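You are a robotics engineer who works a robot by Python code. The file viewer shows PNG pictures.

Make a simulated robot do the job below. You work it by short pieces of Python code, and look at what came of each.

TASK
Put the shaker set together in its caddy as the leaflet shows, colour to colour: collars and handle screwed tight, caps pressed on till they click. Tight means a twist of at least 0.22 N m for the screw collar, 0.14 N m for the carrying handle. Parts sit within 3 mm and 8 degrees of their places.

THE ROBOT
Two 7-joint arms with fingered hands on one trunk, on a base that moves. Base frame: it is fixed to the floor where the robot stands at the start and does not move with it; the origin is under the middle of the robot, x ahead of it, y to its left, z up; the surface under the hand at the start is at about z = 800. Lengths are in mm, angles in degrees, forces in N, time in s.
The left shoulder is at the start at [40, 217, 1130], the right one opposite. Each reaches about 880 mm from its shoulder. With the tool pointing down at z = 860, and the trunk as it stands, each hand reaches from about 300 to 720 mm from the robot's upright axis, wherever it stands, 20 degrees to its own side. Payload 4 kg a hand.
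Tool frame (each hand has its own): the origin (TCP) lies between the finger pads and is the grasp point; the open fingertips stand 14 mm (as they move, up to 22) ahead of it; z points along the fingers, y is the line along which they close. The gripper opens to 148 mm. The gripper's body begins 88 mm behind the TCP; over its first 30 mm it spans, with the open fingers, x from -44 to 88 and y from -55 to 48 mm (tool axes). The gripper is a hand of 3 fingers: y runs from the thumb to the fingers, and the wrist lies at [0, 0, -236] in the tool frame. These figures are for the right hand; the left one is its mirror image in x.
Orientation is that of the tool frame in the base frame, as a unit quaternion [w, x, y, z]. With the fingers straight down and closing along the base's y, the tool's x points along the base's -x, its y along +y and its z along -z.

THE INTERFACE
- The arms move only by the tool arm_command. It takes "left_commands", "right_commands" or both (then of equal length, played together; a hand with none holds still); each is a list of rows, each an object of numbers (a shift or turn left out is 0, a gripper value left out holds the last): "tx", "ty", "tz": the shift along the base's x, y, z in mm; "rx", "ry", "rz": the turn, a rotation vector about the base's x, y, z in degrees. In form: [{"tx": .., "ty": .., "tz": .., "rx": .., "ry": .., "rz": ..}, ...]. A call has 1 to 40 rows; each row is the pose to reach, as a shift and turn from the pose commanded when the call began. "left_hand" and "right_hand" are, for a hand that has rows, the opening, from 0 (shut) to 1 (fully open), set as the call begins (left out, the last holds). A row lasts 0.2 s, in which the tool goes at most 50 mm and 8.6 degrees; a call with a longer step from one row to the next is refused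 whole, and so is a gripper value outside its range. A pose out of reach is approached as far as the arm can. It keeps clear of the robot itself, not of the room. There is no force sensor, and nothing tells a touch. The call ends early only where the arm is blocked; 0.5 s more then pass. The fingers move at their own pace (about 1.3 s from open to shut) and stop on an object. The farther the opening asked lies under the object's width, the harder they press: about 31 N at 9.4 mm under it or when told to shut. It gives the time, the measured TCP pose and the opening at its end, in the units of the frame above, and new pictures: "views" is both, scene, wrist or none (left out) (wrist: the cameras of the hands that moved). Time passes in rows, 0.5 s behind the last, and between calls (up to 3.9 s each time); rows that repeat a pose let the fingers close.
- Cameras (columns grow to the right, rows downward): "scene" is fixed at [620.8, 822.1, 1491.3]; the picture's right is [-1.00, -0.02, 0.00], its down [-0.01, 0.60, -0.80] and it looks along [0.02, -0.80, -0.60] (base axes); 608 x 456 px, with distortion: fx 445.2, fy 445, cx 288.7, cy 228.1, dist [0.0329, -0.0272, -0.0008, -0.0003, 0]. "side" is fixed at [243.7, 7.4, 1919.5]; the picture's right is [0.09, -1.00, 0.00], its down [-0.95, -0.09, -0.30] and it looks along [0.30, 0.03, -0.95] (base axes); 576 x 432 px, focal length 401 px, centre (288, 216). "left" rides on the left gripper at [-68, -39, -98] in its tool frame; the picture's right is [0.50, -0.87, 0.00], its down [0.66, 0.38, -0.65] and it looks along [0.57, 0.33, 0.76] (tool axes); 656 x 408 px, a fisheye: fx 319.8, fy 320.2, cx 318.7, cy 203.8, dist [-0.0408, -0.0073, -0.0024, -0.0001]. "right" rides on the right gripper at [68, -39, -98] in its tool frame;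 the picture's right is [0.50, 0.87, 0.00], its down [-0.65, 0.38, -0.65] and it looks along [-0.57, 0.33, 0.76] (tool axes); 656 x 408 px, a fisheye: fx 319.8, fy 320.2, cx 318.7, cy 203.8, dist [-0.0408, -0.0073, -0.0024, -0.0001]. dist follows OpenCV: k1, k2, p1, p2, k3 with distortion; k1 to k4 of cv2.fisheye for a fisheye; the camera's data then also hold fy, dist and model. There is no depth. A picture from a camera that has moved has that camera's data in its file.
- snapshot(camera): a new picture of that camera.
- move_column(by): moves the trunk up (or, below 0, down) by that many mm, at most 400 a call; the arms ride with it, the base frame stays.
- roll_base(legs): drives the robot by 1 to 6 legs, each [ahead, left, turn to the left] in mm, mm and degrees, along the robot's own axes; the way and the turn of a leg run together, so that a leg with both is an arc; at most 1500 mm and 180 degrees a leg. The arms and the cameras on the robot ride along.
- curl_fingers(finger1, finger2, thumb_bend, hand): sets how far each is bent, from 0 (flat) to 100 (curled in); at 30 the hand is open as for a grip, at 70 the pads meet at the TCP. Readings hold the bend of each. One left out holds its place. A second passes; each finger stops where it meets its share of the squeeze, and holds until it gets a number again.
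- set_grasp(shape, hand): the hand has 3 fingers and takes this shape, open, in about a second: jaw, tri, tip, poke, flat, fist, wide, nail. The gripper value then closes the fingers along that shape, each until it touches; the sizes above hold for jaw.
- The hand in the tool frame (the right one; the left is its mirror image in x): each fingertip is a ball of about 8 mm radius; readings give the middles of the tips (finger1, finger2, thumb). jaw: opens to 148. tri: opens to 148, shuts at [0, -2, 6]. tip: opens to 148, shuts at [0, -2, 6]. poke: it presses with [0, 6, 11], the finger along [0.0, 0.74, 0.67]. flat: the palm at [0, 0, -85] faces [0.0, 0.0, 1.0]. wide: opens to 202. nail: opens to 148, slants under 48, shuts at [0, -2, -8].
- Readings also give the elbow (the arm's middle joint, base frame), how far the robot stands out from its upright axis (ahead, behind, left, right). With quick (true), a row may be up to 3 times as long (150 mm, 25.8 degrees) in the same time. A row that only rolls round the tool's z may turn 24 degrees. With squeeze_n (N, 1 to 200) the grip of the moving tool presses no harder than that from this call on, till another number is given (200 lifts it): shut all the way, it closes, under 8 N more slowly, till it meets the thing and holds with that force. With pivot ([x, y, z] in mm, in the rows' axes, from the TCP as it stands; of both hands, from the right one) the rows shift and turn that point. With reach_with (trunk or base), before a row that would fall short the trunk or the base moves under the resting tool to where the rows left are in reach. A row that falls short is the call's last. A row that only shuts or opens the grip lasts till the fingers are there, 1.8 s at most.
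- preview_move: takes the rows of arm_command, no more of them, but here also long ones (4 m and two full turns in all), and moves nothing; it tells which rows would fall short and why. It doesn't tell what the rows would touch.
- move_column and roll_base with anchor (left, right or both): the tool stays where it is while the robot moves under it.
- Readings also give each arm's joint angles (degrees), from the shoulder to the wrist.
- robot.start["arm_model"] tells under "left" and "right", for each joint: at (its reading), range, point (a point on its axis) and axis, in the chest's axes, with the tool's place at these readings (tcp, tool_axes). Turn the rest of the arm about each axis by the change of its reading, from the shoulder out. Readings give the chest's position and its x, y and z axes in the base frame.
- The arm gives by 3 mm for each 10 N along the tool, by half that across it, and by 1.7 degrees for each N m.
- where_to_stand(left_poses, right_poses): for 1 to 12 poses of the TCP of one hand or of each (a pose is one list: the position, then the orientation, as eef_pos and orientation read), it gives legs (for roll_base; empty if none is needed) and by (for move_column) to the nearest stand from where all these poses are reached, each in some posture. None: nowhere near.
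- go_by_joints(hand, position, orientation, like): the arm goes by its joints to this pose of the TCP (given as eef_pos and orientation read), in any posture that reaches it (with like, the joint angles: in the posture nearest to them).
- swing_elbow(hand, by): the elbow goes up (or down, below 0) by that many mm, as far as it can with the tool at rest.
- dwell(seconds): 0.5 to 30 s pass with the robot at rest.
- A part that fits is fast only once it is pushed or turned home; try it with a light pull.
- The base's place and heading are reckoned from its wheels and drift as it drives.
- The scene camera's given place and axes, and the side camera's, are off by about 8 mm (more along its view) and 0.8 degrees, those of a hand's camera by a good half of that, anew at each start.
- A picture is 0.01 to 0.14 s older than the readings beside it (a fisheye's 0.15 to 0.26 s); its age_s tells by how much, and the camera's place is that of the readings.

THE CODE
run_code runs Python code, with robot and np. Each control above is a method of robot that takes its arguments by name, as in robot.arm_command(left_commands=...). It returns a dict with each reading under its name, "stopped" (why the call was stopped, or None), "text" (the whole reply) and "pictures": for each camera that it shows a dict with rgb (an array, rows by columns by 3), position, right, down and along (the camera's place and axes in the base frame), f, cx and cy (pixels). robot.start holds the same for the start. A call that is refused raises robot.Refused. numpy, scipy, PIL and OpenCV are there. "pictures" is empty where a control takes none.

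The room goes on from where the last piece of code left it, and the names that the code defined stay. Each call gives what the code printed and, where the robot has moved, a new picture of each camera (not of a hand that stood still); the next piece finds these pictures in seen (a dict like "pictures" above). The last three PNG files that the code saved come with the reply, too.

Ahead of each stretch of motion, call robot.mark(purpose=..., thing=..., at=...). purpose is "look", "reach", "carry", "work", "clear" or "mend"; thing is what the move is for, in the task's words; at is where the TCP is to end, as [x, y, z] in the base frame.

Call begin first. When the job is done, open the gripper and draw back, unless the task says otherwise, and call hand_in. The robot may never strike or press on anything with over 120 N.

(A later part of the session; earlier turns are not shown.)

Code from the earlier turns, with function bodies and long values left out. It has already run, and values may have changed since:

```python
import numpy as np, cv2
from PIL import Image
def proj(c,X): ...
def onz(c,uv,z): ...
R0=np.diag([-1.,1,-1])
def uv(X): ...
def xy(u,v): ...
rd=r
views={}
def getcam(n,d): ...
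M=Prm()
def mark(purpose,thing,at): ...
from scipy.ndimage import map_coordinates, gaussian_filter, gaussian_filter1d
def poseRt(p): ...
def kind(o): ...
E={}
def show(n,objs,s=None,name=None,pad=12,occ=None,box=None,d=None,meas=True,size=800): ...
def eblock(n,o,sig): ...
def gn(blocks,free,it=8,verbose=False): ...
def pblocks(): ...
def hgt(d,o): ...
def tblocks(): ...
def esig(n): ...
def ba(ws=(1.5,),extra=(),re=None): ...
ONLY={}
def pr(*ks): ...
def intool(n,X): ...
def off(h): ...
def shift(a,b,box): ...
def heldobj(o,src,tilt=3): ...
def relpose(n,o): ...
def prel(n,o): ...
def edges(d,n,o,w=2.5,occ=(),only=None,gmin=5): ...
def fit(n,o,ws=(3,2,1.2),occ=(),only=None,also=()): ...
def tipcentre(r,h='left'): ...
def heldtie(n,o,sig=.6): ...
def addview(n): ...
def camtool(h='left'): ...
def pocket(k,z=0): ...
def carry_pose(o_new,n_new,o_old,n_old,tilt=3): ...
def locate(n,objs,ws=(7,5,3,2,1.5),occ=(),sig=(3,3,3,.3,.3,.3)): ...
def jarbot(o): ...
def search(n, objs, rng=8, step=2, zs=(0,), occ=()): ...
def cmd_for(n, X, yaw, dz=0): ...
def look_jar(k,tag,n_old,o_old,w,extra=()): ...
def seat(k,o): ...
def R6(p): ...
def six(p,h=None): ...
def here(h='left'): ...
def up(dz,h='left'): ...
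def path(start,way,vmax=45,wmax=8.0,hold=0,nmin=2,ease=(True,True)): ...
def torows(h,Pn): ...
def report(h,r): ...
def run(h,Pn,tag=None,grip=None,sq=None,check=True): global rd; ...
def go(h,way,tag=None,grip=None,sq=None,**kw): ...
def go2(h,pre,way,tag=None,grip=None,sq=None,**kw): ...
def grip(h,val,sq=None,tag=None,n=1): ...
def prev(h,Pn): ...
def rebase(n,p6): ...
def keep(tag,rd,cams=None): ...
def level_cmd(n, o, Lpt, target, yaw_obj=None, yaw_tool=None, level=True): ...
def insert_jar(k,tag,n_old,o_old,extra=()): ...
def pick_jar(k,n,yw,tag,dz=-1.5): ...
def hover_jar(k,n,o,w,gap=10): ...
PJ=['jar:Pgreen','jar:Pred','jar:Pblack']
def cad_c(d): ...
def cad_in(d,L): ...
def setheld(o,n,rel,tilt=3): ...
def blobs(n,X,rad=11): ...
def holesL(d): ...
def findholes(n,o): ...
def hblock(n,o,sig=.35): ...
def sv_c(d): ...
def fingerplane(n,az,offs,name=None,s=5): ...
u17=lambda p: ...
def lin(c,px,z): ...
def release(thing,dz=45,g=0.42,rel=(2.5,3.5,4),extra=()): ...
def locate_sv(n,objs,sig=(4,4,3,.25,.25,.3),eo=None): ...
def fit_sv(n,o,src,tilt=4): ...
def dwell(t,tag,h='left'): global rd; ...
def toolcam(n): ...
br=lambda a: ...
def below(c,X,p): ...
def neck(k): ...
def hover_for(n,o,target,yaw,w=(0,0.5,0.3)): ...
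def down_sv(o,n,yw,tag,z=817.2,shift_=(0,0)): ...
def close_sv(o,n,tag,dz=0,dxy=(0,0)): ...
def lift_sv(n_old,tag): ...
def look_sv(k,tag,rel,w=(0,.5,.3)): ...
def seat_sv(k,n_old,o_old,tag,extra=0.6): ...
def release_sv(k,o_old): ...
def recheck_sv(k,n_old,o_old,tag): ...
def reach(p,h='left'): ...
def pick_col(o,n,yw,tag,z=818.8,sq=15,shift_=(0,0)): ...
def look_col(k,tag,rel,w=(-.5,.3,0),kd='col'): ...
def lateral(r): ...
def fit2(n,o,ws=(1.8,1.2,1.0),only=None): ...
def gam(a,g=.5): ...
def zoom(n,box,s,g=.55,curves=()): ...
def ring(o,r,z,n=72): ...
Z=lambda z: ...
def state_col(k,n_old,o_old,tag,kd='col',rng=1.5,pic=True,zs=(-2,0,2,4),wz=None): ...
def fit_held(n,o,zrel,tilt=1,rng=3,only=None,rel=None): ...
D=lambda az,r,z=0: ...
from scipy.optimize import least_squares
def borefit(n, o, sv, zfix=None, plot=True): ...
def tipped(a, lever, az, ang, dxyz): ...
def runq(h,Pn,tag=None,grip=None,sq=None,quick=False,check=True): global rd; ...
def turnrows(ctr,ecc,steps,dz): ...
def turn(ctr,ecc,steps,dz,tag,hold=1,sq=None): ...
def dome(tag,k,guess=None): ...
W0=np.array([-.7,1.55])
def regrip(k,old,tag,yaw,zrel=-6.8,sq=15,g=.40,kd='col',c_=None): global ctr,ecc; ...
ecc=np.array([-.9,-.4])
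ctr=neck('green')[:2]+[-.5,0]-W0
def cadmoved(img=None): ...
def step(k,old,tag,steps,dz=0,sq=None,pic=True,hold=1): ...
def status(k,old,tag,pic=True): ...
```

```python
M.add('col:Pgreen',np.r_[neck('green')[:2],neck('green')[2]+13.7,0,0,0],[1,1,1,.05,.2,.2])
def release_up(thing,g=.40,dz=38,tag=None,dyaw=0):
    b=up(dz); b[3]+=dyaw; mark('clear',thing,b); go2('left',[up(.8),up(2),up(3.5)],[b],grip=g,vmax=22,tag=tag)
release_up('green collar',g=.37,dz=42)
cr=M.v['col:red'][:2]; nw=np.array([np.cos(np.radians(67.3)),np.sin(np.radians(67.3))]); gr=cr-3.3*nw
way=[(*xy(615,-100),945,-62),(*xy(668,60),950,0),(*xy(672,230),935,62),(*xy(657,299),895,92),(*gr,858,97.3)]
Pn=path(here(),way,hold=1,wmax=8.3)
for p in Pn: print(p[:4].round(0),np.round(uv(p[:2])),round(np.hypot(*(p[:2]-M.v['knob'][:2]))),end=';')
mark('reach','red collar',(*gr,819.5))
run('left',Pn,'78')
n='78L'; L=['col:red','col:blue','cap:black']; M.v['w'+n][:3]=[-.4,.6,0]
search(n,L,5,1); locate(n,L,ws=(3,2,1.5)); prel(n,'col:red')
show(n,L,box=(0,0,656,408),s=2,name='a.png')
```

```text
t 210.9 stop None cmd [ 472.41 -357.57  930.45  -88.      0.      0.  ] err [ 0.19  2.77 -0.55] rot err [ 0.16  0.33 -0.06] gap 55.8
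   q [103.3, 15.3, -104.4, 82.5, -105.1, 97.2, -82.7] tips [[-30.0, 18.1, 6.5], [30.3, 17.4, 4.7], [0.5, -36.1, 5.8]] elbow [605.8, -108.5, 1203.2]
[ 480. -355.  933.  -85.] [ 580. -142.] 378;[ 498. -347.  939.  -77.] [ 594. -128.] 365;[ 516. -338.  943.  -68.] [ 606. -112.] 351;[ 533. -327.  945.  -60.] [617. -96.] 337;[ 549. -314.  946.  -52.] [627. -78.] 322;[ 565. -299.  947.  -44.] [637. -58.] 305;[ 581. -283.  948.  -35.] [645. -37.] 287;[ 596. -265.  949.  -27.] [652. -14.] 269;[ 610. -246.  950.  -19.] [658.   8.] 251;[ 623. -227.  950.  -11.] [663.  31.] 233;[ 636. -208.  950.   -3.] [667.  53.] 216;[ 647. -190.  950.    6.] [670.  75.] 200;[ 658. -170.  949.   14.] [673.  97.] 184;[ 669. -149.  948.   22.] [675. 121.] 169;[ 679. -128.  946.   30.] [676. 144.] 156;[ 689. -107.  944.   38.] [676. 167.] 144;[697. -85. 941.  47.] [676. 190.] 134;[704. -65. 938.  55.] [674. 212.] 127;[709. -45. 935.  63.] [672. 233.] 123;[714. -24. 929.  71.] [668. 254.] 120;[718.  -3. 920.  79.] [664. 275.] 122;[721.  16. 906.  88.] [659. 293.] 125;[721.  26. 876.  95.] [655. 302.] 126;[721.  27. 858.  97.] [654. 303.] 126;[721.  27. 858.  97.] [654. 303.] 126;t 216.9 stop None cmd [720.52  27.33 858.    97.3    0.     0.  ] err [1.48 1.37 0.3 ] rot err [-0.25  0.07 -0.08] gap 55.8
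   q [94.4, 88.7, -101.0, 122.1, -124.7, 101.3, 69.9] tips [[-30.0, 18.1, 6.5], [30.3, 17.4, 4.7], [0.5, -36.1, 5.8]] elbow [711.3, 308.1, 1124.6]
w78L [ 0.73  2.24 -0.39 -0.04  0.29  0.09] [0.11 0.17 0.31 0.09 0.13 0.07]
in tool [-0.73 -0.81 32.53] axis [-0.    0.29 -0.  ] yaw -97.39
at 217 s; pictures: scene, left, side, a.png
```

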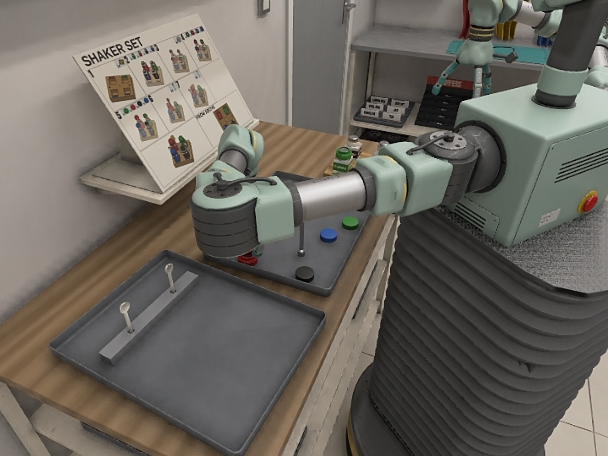

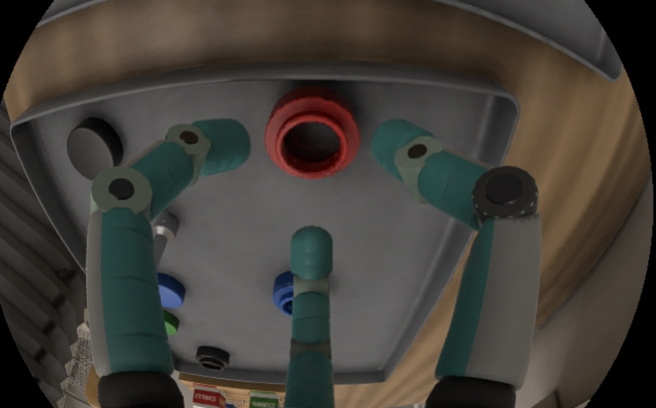

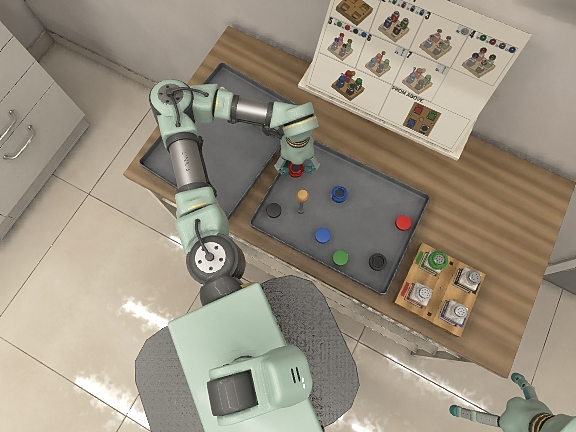

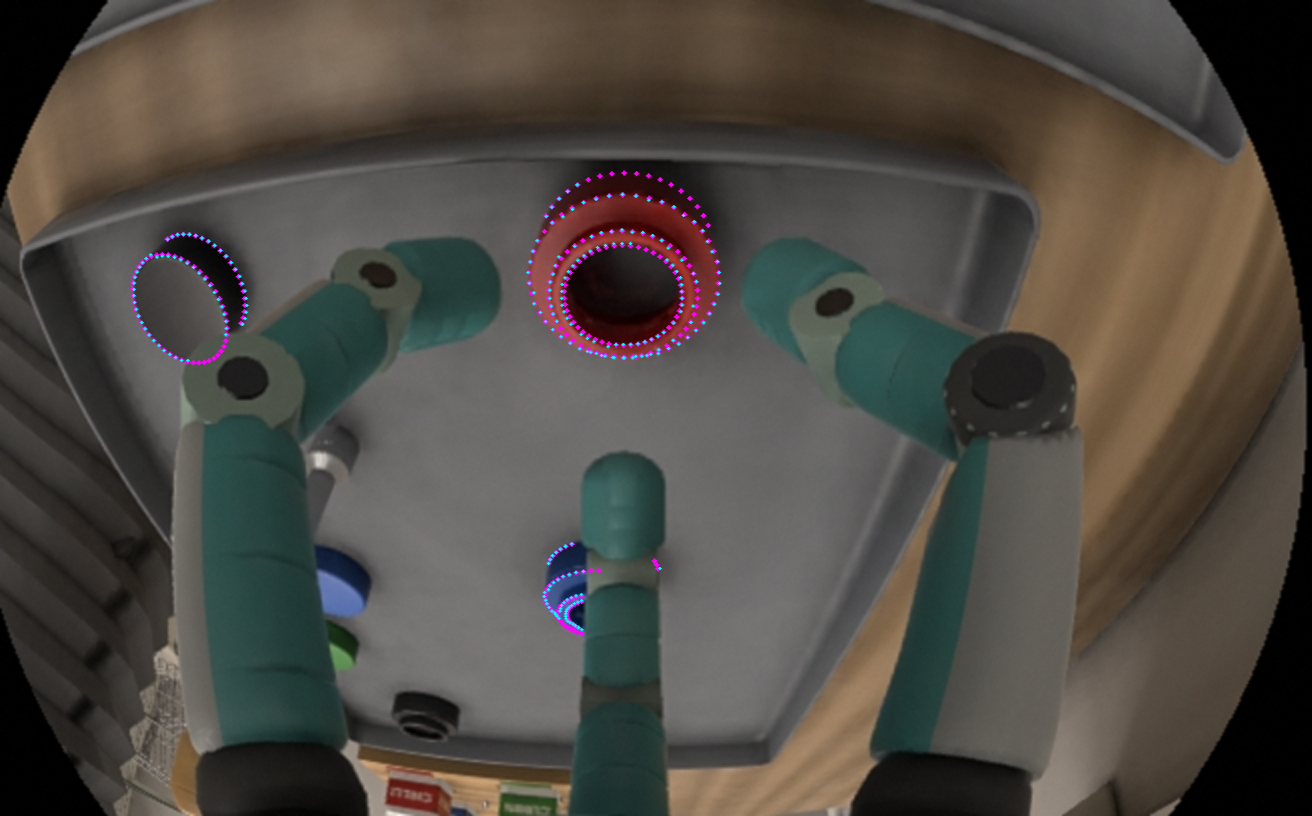

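```python
c=getcam('78L',M.v); g=gaussian_filter(views['78L']['rgb'].astype(float).mean(2),.5)
for x in(240,310,380): print(x,g[58:84,x].round(0))
for p in[(310,61.5),(310,64),(310,67),(310,70)]: print(p,((onz(c,p,822)[:2]-cr)@nw).round(1))
print('floor line',((onz(c,(310,79.5),803.2)[:2]-cr)@nw).round(1))
Image.fromarray(zoom('78L',(200,45,420,125),6,.7)).save('a.png')
```

```text
240 [44. 44. 44. 44. 43. 41. 41. 42. 43. 43. 44. 46. 49. 51. 55. 57. 60. 65. 69. 72. 71. 63. 57. 69. 79. 79.]
310 [43. 45. 45. 44. 43. 42. 43. 46. 49. 52. 55. 56. 61. 63. 65. 68. 75. 85. 90. 88. 79. 55. 25. 16. 17. 17.]
380 [48. 49. 50. 49. 43. 40. 40. 42. 44. 46. 49. 52. 55. 56. 57. 60. 61. 64. 70. 79. 86. 86. 80. 73. 62. 56.]
(310, 61.5) 41.7
(310, 64) 40.5
(310, 67) 39.1
(310, 70) 37.8
floor line 26.7
at 217 s; pictures: a.png
```

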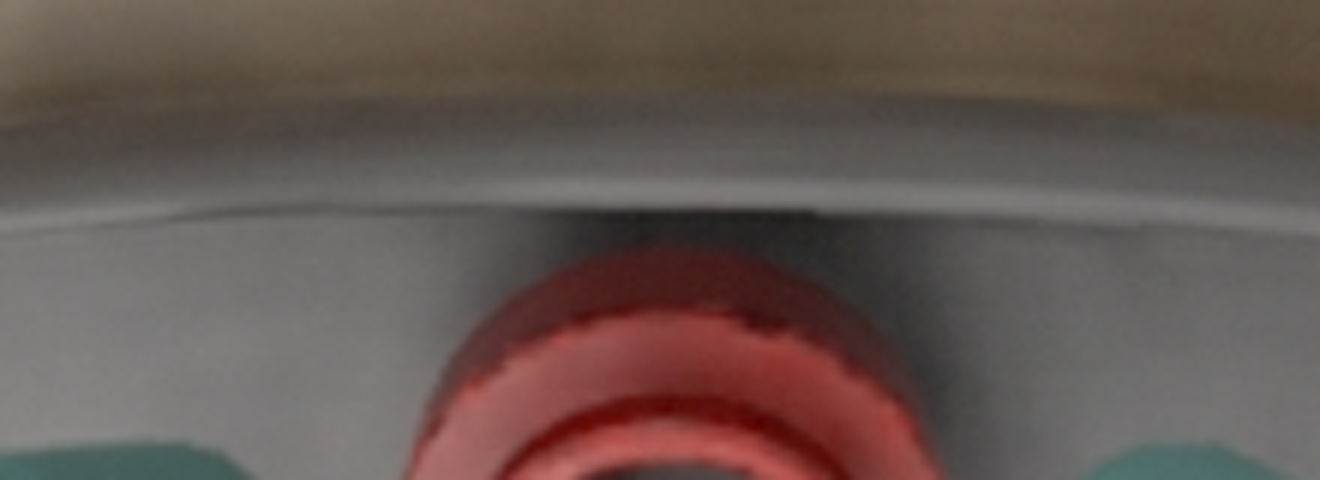

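```python
def pick_col(o,n,yw,tag,z=818.8,sq=15,shift_=(0,0),zrel=-6):
    t=np.r_[M.v[o][:2]-M.v['w'+n][:2]+shift_,z]
    go('left',[(t[0],t[1],838,yw),(*t,yw)],vmax=16)
    grip('left',0,sq,tag,n=1)
    m=tag+'L'; M.v['w'+m]=M.v['w'+n]+[0,0,1.2,0,0,0]; h=kind(o)+':h'+tag
    fit_held(m,h,zrel,rng=2); print(tipcentre(rd)); show(m,[h],box=(200,80,430,290),s=3,name='a.png')
pick_col('col:red','78L',97.3,'79',shift_=-2.2*nw)
```

```text
t 218.3 stop None cmd [720.22  26.1  818.8   97.3    0.     0.  ] err [ 2.18  0.7  -0.2 ] rot err [-0.25  0.07 -0.08] gap 55.8
   q [89.2, 87.2, -103.6, 120.8, -125.0, 92.3, 74.6] tips [[-30.0, 18.1, 6.5], [30.3, 17.4, 4.7], [0.5, -36.1, 5.8]] elbow [713.5, 302.0, 1122.5]
t 219.5 stop None cmd [720.22  26.1  818.8   97.3    0.     0.  ] err [0.38 1.   0.3 ] rot err [-0.25  0.07 -0.08] gap 43.3
   q [89.1, 87.3, -103.6, 120.9, -125.0, 92.3, 74.7] tips [[-24.0, 14.2, 4.8], [24.1, 14.3, 4.4], [0.7, -27.7, 5.1]] elbow [711.4, 302.6, 1118.9]
fit 79L col:h79 [722.    29.29 826.67  97.39  -0.17   0.1 ] sd [0.08 0.15 0.21 0.05 0.28 0.33] n 109 mad 0.29
in tool [-0.81 -1.13 -7.07] axis [-0.16  0.17 -0.  ] yaw 0.0
(array([0.08, 0.16]), np.float64(27.871311691468176), np.float64(4.766666666666667))
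at 220 s; pictures: scene, left, side, a.png
```

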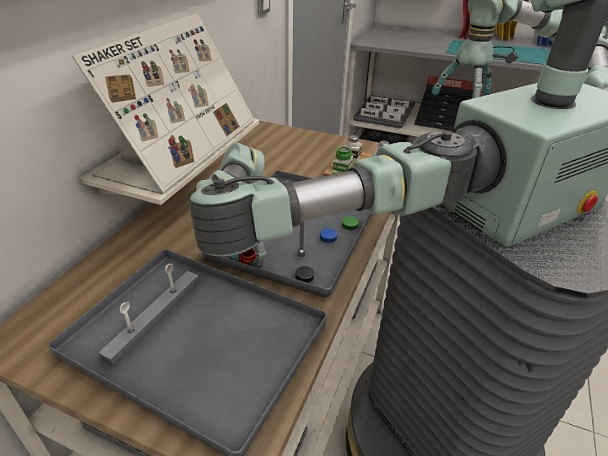

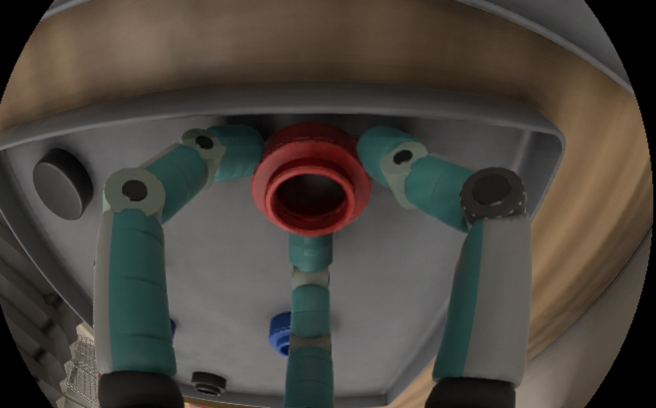

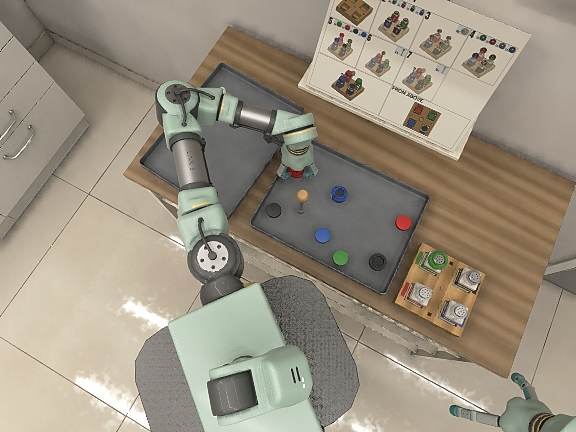

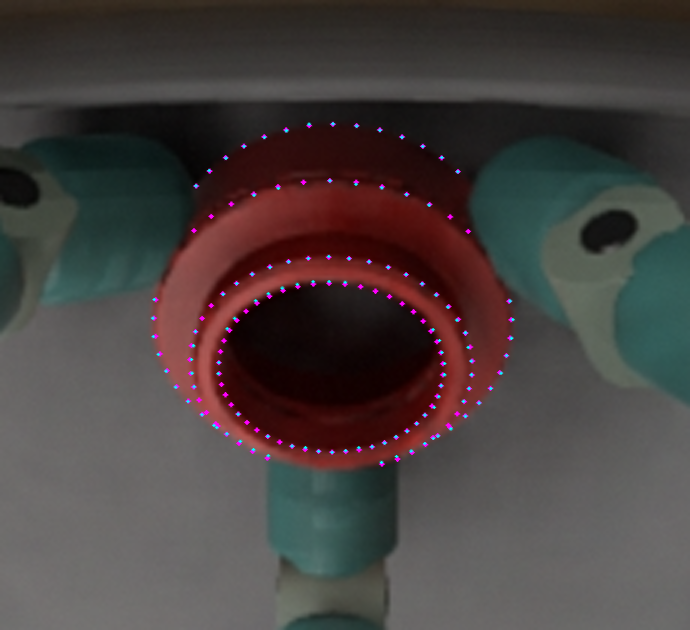

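```python
def pose_for(rel,Lpt,target,yaw,az=0,ang=0,w=np.zeros(3)):
    Rr,tr=rel; p=np.array([0,0,0,yaw,0,0.]); u=np.radians(ang); want=np.array([np.sin(u)*np.cos(np.radians(az)),np.sin(u)*np.sin(np.radians(az)),np.cos(u)])
    for _ in range(4): p[4:]+=np.degrees(np.cross(R6(p)@Rr[:,2],want))[:2]
    p[:3]=np.array(target)-w[:3]-R6(p)@(tr+Rr@np.array(Lpt,float)); return p
def look_col(k,tag,rel,kd='col'):
    n=tag+'L'; o=kd+':h'+tag; M.v['w'+n][:3]=np.r_[W0,.5]
    setheld(o,n,rel,2); mu=M.v[o].copy(); fit_held(n,o,rel[1][2],tilt=30,rng=1.5,rel=rel); rel=relpose(n,o)
    for j in PJ: ONLY[n,j]=['sh','l1','l2']
    oc=[o]+[q for q in M.v if q[:5] in('sv:Pg','sv:Pr','sv:Pb','col:P','cap:P')]
    search(n,PJ+['cad:'],3,1,occ=PJ+oc); setheld(o,n,rel,30)
    locate(n,PJ+['cad:'],ws=(3,2,1.5),occ=oc,sig=(2,2,2,.2,.2,.3)); setheld(o,n,rel,30)
    J_='jar:P'+k; M.add('jar:t',M.v[J_],[1,1,.3,3,.3,.3])
    for w in(2,1.2):
        E[n,'jar:t']=edges(M.v,n,'jar:t',w,occ=[o],only=['sh','l1','l2']); gn([eblock(n,'jar:t',.8)],['jar:t'],8)
    R,t=poseRt(M.v[o]); print('bottom - neck',t+R@[0,0,-hgt(M.v,o)]-neck(k),'tilt',M.v[o][4:],'jar now',(M.v['jar:t']-M.v[J_]).round(2),'sieve',(M.v['sv:P'+k][:3]-neck(k)).round(2))
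    show(n,PJ+['cad:',o],box=(60,0,560,330),s=2.5 if False else 2,name='a.png'); return rel
ZC=890.4; BOT=[0,0,-21.9]
rel=relpose('79L','col:h79'); YW=150; AZ=YW+150
hv=pose_for(rel,BOT,np.r_[neck('red')[:2]+D(AZ,1.5)[:2],ZC+13],YW,AZ,7,np.r_[W0,.5]); print(hv); a=here()
way=[(a[0],a[1]-1,865,99),(*xy(668,260),935,106),(*xy(655,100),945,122),(*xy(560,-70),945,142,hv[4]*.6,hv[5]*.6),np.r_[hv[0]+6,hv[1]+6,hv[2]+14,hv[3:]],hv]
Pn=path(here(),way,vmax=40,hold=1)
for p in Pn: print(p[:4].round(0),np.round(uv(p[:2])),round(np.hypot(*(p[:2]-M.v['knob'][:2]))),end=';')
print(prev('left',Pn))
```

```text
[ 386.06 -324.65  917.47  150.      5.99    3.72]
[720.  26. 834.  98.] [654. 302.] 125;[720.  24. 873.  99.] [655. 300.] 125;[719.   9. 909. 102.] [660. 286.] 122;[717. -18. 935. 106.] [668. 260.] 122;[706. -55. 940. 110.] [672. 222.] 124;[689. -89. 943. 114.] [670. 183.] 131;[ 669. -123.  944.  118.] [665. 145.] 146;[ 647. -155.  945.  121.] [657. 107.] 167;[ 622. -184.  945.  125.] [645.  70.] 190;[ 594. -211.  945.  130.] [629.  34.] 215;[ 563. -235.  945.  134.] [610.   0.] 242;[ 531. -257.  945.  138.] [589. -32.] 269;[ 498. -276.  945.  141.] [566. -63.] 298;[ 462. -292.  944.  145.] [539. -91.] 325;[ 425. -304.  940.  148.] [ 510. -116.] 353;[ 391. -319.  931.  150.] [ 484. -143.] 383;[ 386. -325.  917.  150.] [ 481. -151.] 391;[ 386. -325.  917.  150.] [ 481. -151.] 391;every row is in reach
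at 220 s; pictures: scene, side
```

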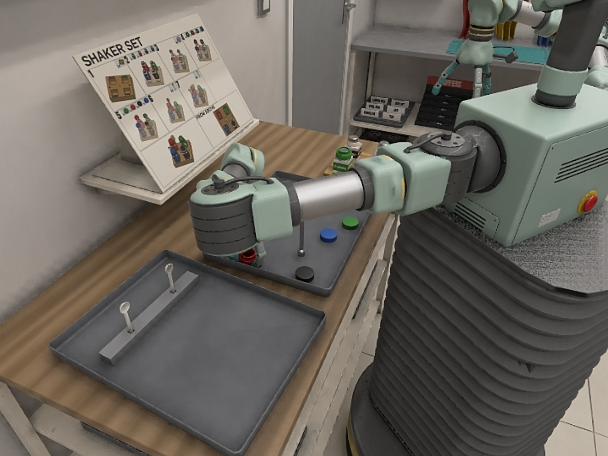

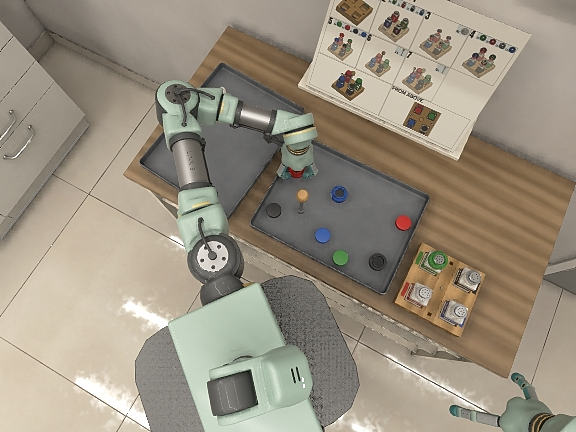

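```python
hv2=hv-Z(5); way[-1]=hv2; way[-2]=np.r_[hv[0]+5,hv[1]+4,hv[2]+12,hv[3:]]
mark('carry','red collar',hv-Z(21))
go('left',way,tag='80',vmax=40,hold=2)
rel=look_col('red','80',rel)
```

```text
t 224.3 stop None cmd [ 386.06 -324.65  912.47  150.      5.99    3.72] err [ 0.84  1.65 -0.77] rot err [-0.04 -0.09 -0.08] gap 43.2
   q [89.6, 10.5, -85.0, 88.0, -123.8, 118.2, 158.7] tips [[-24.0, 14.2, 4.8], [24.6, 13.5, 5.3], [0.7, -27.7, 5.1]] elbow [587.3, -135.9, 1124.6]
fit 80L col:h80 [ 386.13 -322.58  920.22  150.18    5.16    4.  ] sd [0.09 0.12 0.23 0.05 0.32 0.35] n 103 mad 0.20
in tool [-0.38 -1.26 -7.19] axis [-0.18 -0.85 -0.  ] yaw 0.14
w80L [ 0.03  1.37 -0.93 -0.02 -0.18  0.1 ] [0.2  0.16 0.25 0.12 0.13 0.07]
bottom - neck [ 1.77 -1.94 11.04] tilt [5.13 3.83] jar now [ 0.49 -0.15 -0.   -0.39 -0.14 -0.06] sieve [ 0.11  0.03 11.11]
at 224 s; pictures: scene, left, side, a.png
```

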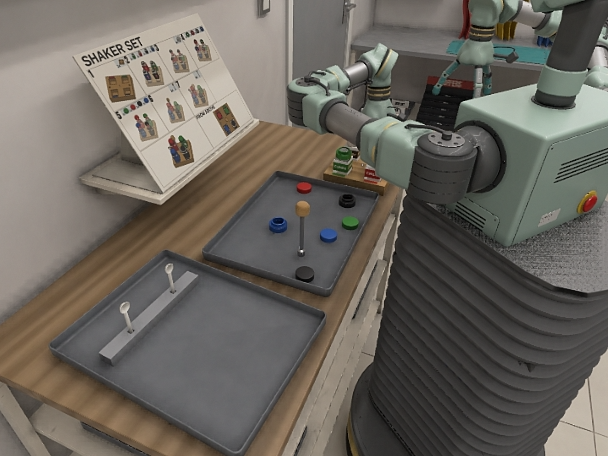

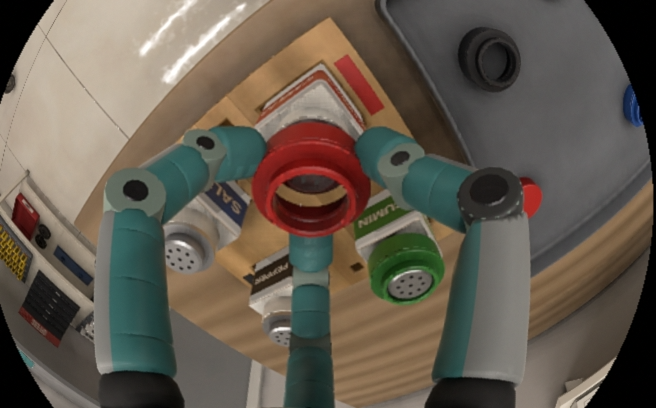

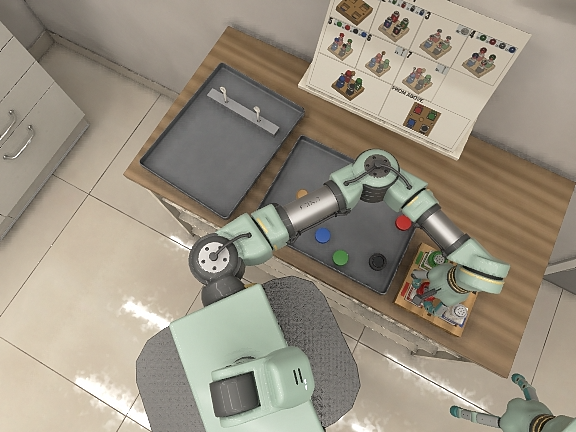

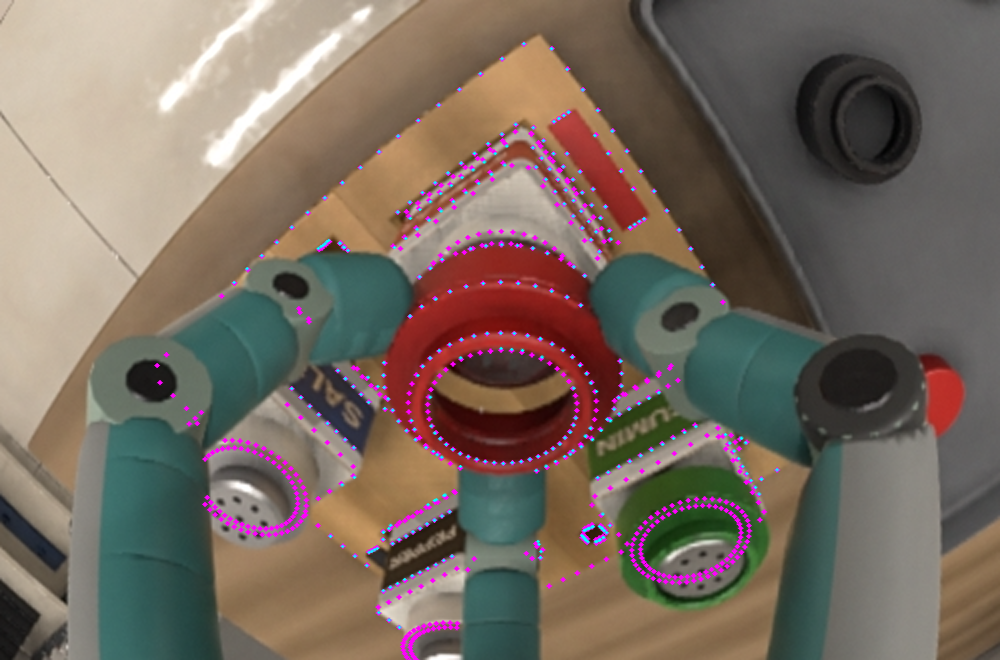

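```python
def borefit(n,o,k,zfix=897.1,ch=1):
    c=getcam(n,M.v); im=views[n]['rgb'].astype(float); R,t=poseRt(M.v[o])
    p=proj(c,ring(o,13.9,0)); x0,y0=np.floor(p.min(0)).astype(int); x1,y1=np.ceil(p.max(0)).astype(int)
    yy,xx=np.mgrid[y0:y1,x0:x1]; P_=np.c_[xx.ravel(),yy.ravel()].astype(float)
    X=np.array([onz(c,q,800.) for q in P_]); d=X-c['position']; d/=np.linalg.norm(d,axis=1)[:,None]; C=np.array(c['position'])
    def rad(R,t,z):
        dl=d@R; cl=(C-t)@R; s=(z-cl[2])/dl[:,2]; return np.hypot(cl[0]+s*dl[:,0],cl[1]+s*dl[:,1])
    m=(rad(R,t,0)<12.6)&(rad(R,t,-21.9)<21); red=im[yy,xx,ch].ravel(); S=lambda v:1/(1+np.exp(-v/.22))
    def basis(q):
        ts=np.array([q[0],q[1],zfix]); I=np.eye(3)
        dome=S(12.5-rad(I,ts,0)); fl=S(19.05-rad(I,ts,-8.2))*(1-dome); sk=S(q[2]-rad(R,t,-21.9)); bg=(1-dome-fl)*sk; u=(xx.ravel()-xx.mean())/30
        return np.c_[bg,bg*u,dome,fl,1-dome-fl-bg]
    def f(q):
        B=basis(q)[m]; co=np.linalg.lstsq(B,red[m],rcond=None)[0]; return np.r_[(B@co-red[m])/8,(q[2]-19.6)/.1]
    r=least_squares(f,np.r_[M.v['sv:P'+k][:2],19.6],loss='soft_l1'); q=r.x; B=basis(q); co=np.linalg.lstsq(B[m],red[m],rcond=None)[0]
    print(n,'sieve-neck',(q[:2]-neck(k)[:2]).round(2),'r',q[2].round(2),co.round(0))
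    im2=np.hstack([np.where(m,red,0).reshape(yy.shape),np.where(m,B@co,0).reshape(yy.shape)])
    Image.fromarray(cv2.resize(gam(np.clip(im2*1.5,0,255),.6),None,fx=7,fy=7,interpolation=cv2.INTER_NEAREST)).save('b.png'); return q[:2]
sred=borefit('80L','col:h80','red')
Image.fromarray(zoom('80L',(245,100,380,240),7,.6,curves=[(ring('sv:Pred',12.5,0),(255,255,0)),(ring('sv:Pred',19,-8.2,144),(0,255,255))])).save('a.png')
```

```text
80L sieve-neck [0.87 0.17] r 19.79 [104.  -2.  44.  27.  14.]
at 224 s; pictures: b.png, a.png
```

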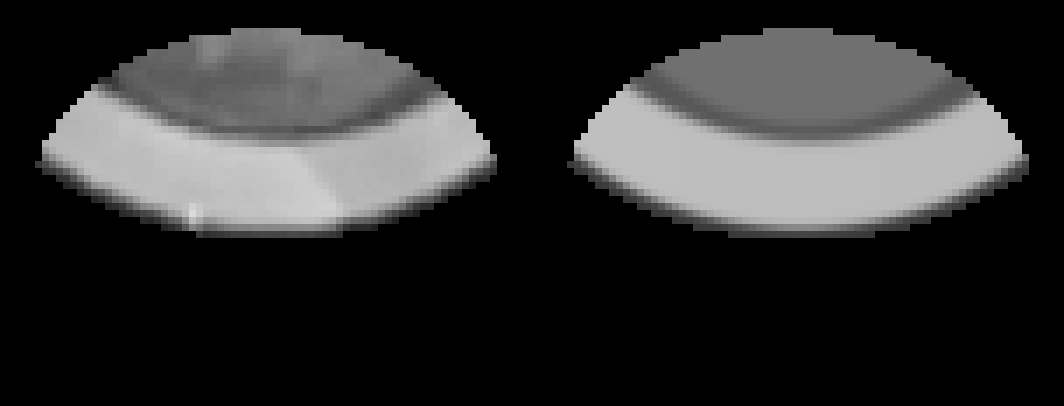

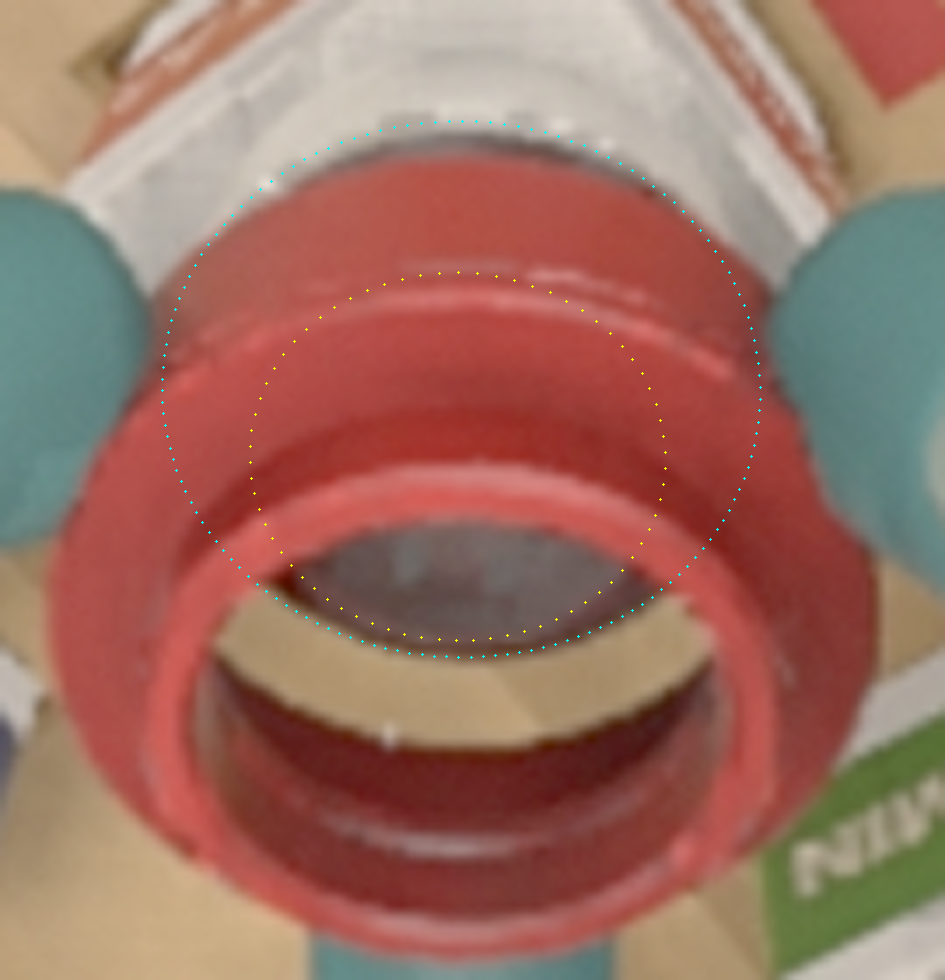

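```python
def hook(k,n,rel,C,yw,az,tag):
    w=M.v['w'+n][:3]
    seq=[(1.6,3,7),(1.4,.4,7),(.2,-.3,7),(-1.5,-.3,7),(-2,-.8,7),(-2,-3,5.5),(-1.4,-5,3),(-.3,-6.5,0),(0,-6.5,0)]
    rows=[pose_for(rel,BOT,np.r_[C+D(az,s)[:2],ZC+z],yw,az,an,w) for s,z,an in seq]
    b=rows[-1].copy(); lv=pose_for((R0.T,rel[1]),BOT,np.r_[C,ZC-6.5],yw,0,0,w); rows[-1]=lv; rows[-1][4:]=0
    run('left',rows,tag)
    return rd['left_eef_pos'][2]-here()[2]
Cred=neck('red')[:2]+[.75,.05]
ez=hook('red','80L',rel,Cred,YW,AZ,'81')
state_col('red','80L','col:h80','81',zs=(-2,-1,0,1,2))
```

```text
t 226.5 stop None cmd [ 384.03 -321.47  899.54  150.      0.      0.  ] err [0.87 1.87 1.86] rot err [-0.03 -0.11  0.09] gap 43.3
   q [88.6, 11.7, -85.5, 96.1, -129.7, 115.6, 166.4] tips [[-24.0, 14.2, 4.8], [24.6, 13.5, 5.3], [0.7, -27.7, 5.1]] elbow [590.4, -130.7, 1119.3]
fit 81L col:h81 [ 384.34 -318.52  908.94  150.38   -1.55   -0.45] sd [0.09 0.14 0.2  0.05 0.3  0.33] n 116 mad 0.23
in tool [-0.51 -1.51 -7.54] axis [-1.   -1.19 -0.  ] yaw 0.3
fit 81L col:h81 [ 384.34 -318.53  908.94  150.38   -1.53   -0.47] sd [0.09 0.14 0.2  0.05 0.3  0.33] n 115 mad 0.23
in tool [-0.51 -1.5  -7.54] axis [-1.01 -1.16 -0.  ] yaw 0.3
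w81L [-0.19  2.08  0.94  0.28 -0.1   0.16] [0.22 0.14 0.26 0.13 0.16 0.09]
top - neck [ 0.53  0.99 22.01] bottom [0.67 0.53 0.15] tilt [-1.22 -0.39] tips (array([0.1 , 0.18]), np.float64(27.88481887304835), np.float64(5.066666666666666)) lateral [-0.3, -0.61, 0.7]
at 227 s; pictures: scene, left, side, a.png
```

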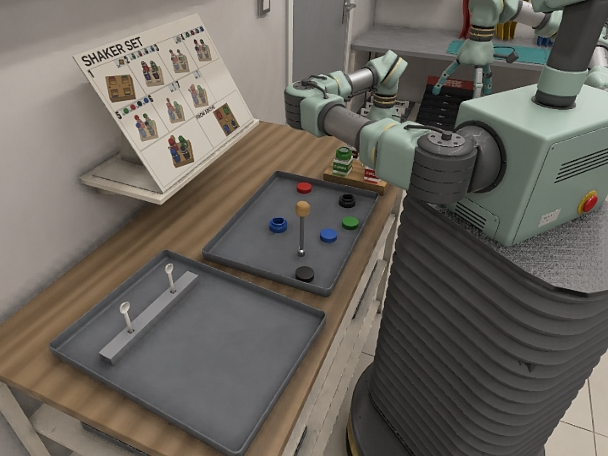

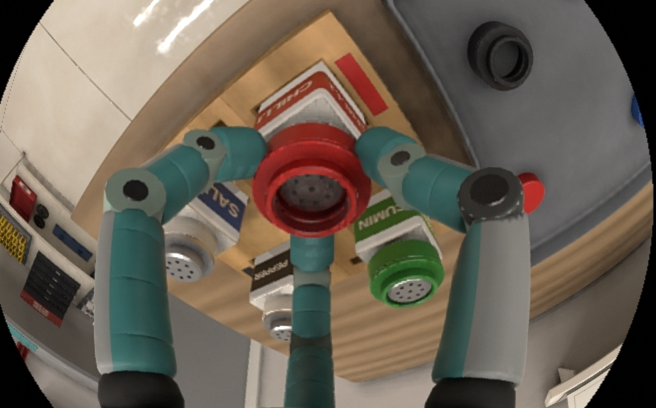

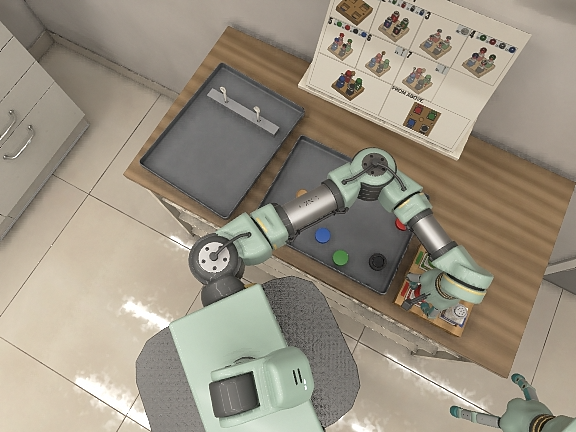

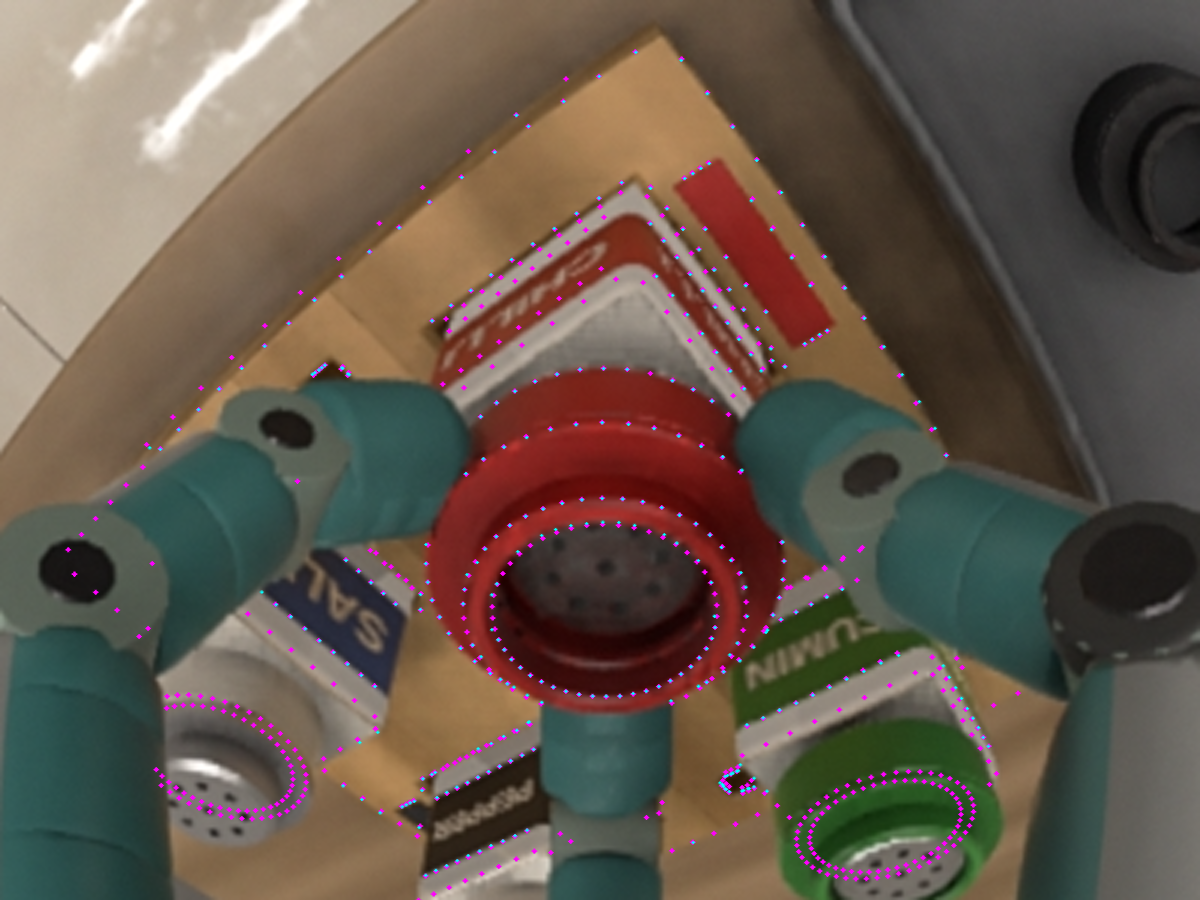

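```python
def first_sweep(k,old,tag,total,C=None,over=3.4):
    global ctr,ecc
    n=old+'L'; o='col:h'+old; rel=relpose(n,o); R,t=rel; ecc=(t+R@[0,0,-12])[:2]+[.3,.4]
    ctr=(C if C is not None else M.v[o][:2])-M.v['w'+n][:2]*.5-W0*.5
    dz=-(M.v[o][2]-903.8+over); a=here()
    m=int(np.ceil(total/21+1.4)); w=np.ones(m); w[0]=w[-1]=.3; w[1]=w[-2]=.75; steps=w/w.sum()*total
    rows=turnrows(ctr,ecc,steps,-1.0); rows=[list(a+Z(dz*.55)),list(a+Z(dz))]+[list(np.array(r_)+Z(dz)) for r_ in rows]
    print('max step',steps.max(),'dz',dz); mark('work',k+' collar',rows[-1]); runq('left',rows,tag)
first_sweep('red','81','82',322,C=Cred)
status('red','81','82')
```

```text
max step 21.324503311258276 dz -7.626327934900042
t 230.9 stop None cmd [ 384.92 -321.48  890.91 -172.      0.      0.  ] err [0.88 1.08 1.19] rot err [0.11 0.01 0.26] gap 43.9
   q [107.0, 8.7, -112.6, 95.9, -97.8, 81.8, -143.7] tips [[-24.0, 14.2, 4.8], [24.6, 13.5, 5.3], [0.7, -27.7, 5.1]] elbow [569.2, -128.7, 1221.0]
fit 82L col:h82 [ 384.36 -318.37  900.21 -172.     -0.01   -0.06] sd [0.15 0.08 0.23 0.05 0.17 0.17] n 79 mad 0.20
in tool [-0.2  -1.11 -8.1 ] axis [ 0.07 -0.28 -0.  ] yaw 0.01
w82L [ 0.04  1.98  1.58 -0.03  0.09  0.96] [0.17 0.19 0.22 0.14 0.13 0.07]
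top - neck [ 0.99  0.44 14.58] lateral [-0.3, -0.61, 0.7]
82 collar top - dome top 3.27 yaw -1.9 res 0.55 9
jar twist [ 0.95  0.12  0.05 -2.01 -0.01 -0.09]
caddy px [[0.05999999865889549, 0.14000000059604645], [-0.7099999785423279, 0.25999999046325684]]
at 231 s; pictures: scene, left, side, a.png
```

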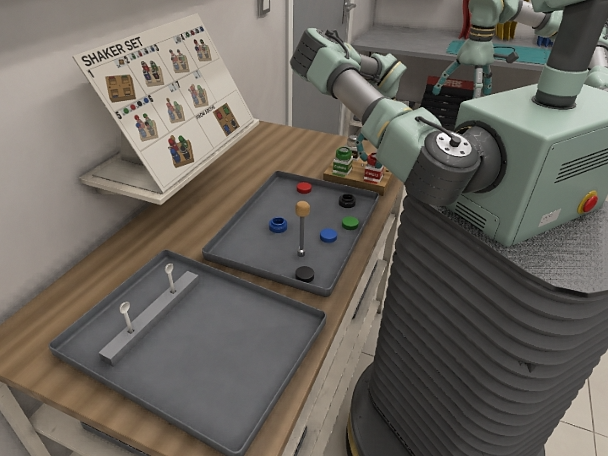

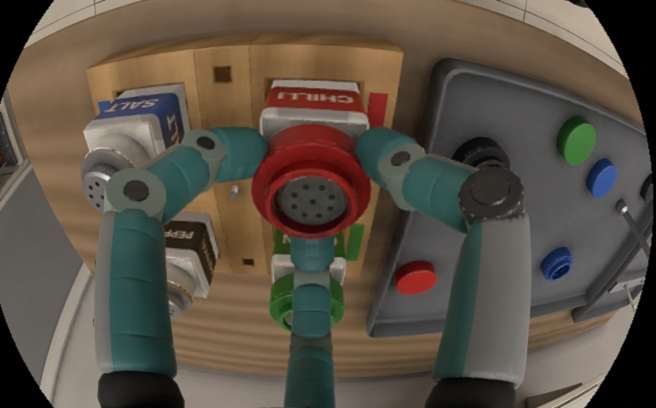

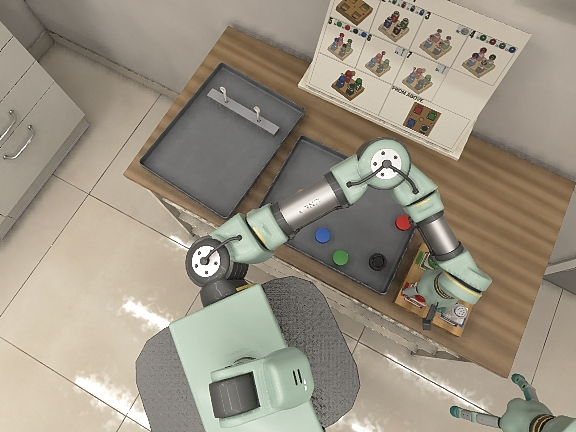

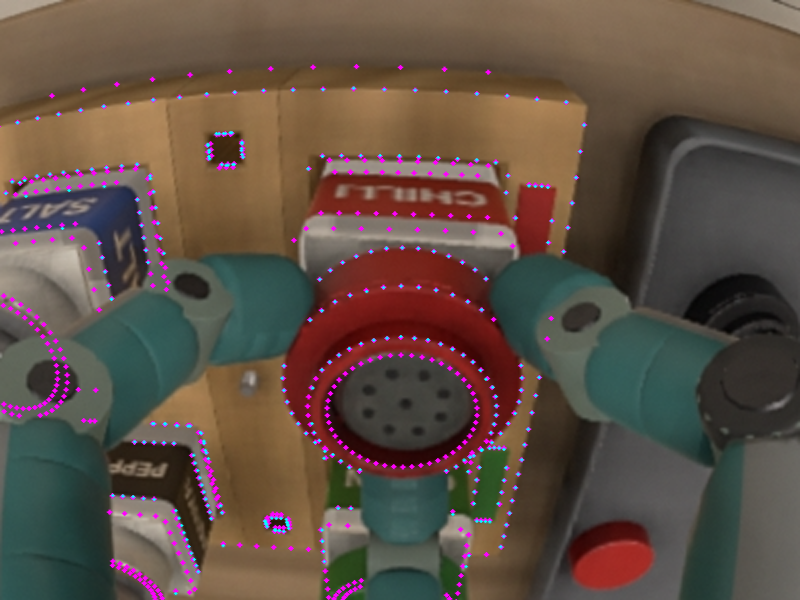

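```python
def second_sweep(k,old,tag,tag2,yaw,total,C):
    global ctr,ecc
    n,o=regrip(k,old,tag,yaw,c_=np.r_[C,900.6],zrel=-6.0)
    fit_held(n,o,-7.8,rng=2); ecc=relpose(n,o)[1][:2]+[.3,.4]; ctr=C-W0
    m=int(np.ceil(total/21+1.4)); w=np.ones(m); w[0]=w[-1]=.3; w[1]=w[-2]=.75; steps=w/w.sum()*total
    rows=np.array(turnrows(ctr,ecc,steps,-total/360*3.0)); rows[0,2]-=1.8; rows[1:,2]-=3.2
    runq('left',list(rows)+[rows[-1]],tag2); status(k,tag,tag2)
second_sweep('red','82','83','84',148,235,Cred)
```

```text
t 235.0 stop None cmd [ 385.05 -320.36  894.6   148.      0.      0.  ] err [0.65 0.66 0.5 ] rot err [ 0.25  0.05 -0.05] gap 59.6
   q [88.7, 12.0, -87.8, 96.3, -128.0, 112.3, 166.0] tips [[-31.5, 18.5, 6.5], [31.8, 17.6, 5.5], [0.0, -37.0, 6.1]] elbow [592.4, -128.6, 1124.5]
t 236.6 stop None cmd [ 385.05 -320.36  894.6   148.      0.      0.  ] err [0.75 0.76 0.2 ] rot err [ 0.11 -0.03 -0.16] gap 43.4
   q [88.7, 12.0, -87.8, 96.3, -127.9, 112.2, 165.8] tips [[-24.0, 13.5, 5.2], [24.9, 13.7, 5.0], [0.5, -27.9, 5.3]] elbow [592.4, -128.6, 1124.5]
fit 83L col:h83 [ 384.8  -318.57  901.61  148.     -0.25    0.75] sd [0.1  0.14 0.21 0.05 0.31 0.33] n 105 mad 0.22
in tool [ 0.25 -0.44 -7.01] axis [ 0.5  -0.61 -0.  ] yaw 0.0
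t 239.8 stop None cmd [ 385.12 -320.91  889.44  -87.      0.      0.  ] err [0.28 1.31 2.76] rot err [0.32 0.01 0.08] gap 43.4
   q [104.1, 9.5, -109.6, 95.8, -101.9, 85.3, -59.3] tips [[-24.0, 13.5, 5.2], [24.9, 13.7, 5.0], [0.5, -27.9, 5.3]] elbow [581.0, -130.3, 1206.8]
fit 84L col:h84 [ 383.56 -319.43  900.49  -87.      0.07   -0.07] sd [0.1  0.16 0.25 0.05 0.17 0.18] n 74 mad 0.27
in tool [-0.02 -0.87 -8.29] axis [-0.07 -0.07 -0.  ] yaw 0.01
w84L [0.43 2.01 1.35 0.21 0.16 0.66] [0.25 0.25 0.3  0.2  0.2  0.09]
top - neck [ 1.11 -0.15 13.07] lateral [0.31, -0.59, 0.5]
84 collar top - dome top 0.82 yaw -2.7 res 0.15 9
jar twist [ 1.05  0.26  0.04 -2.01  0.08 -0.09]
caddy px [[0.07999999821186066, 0.10000000149011612], [-0.38999998569488525, 0.23000000417232513]]
at 240 s; pictures: scene, left, side, a.png
```

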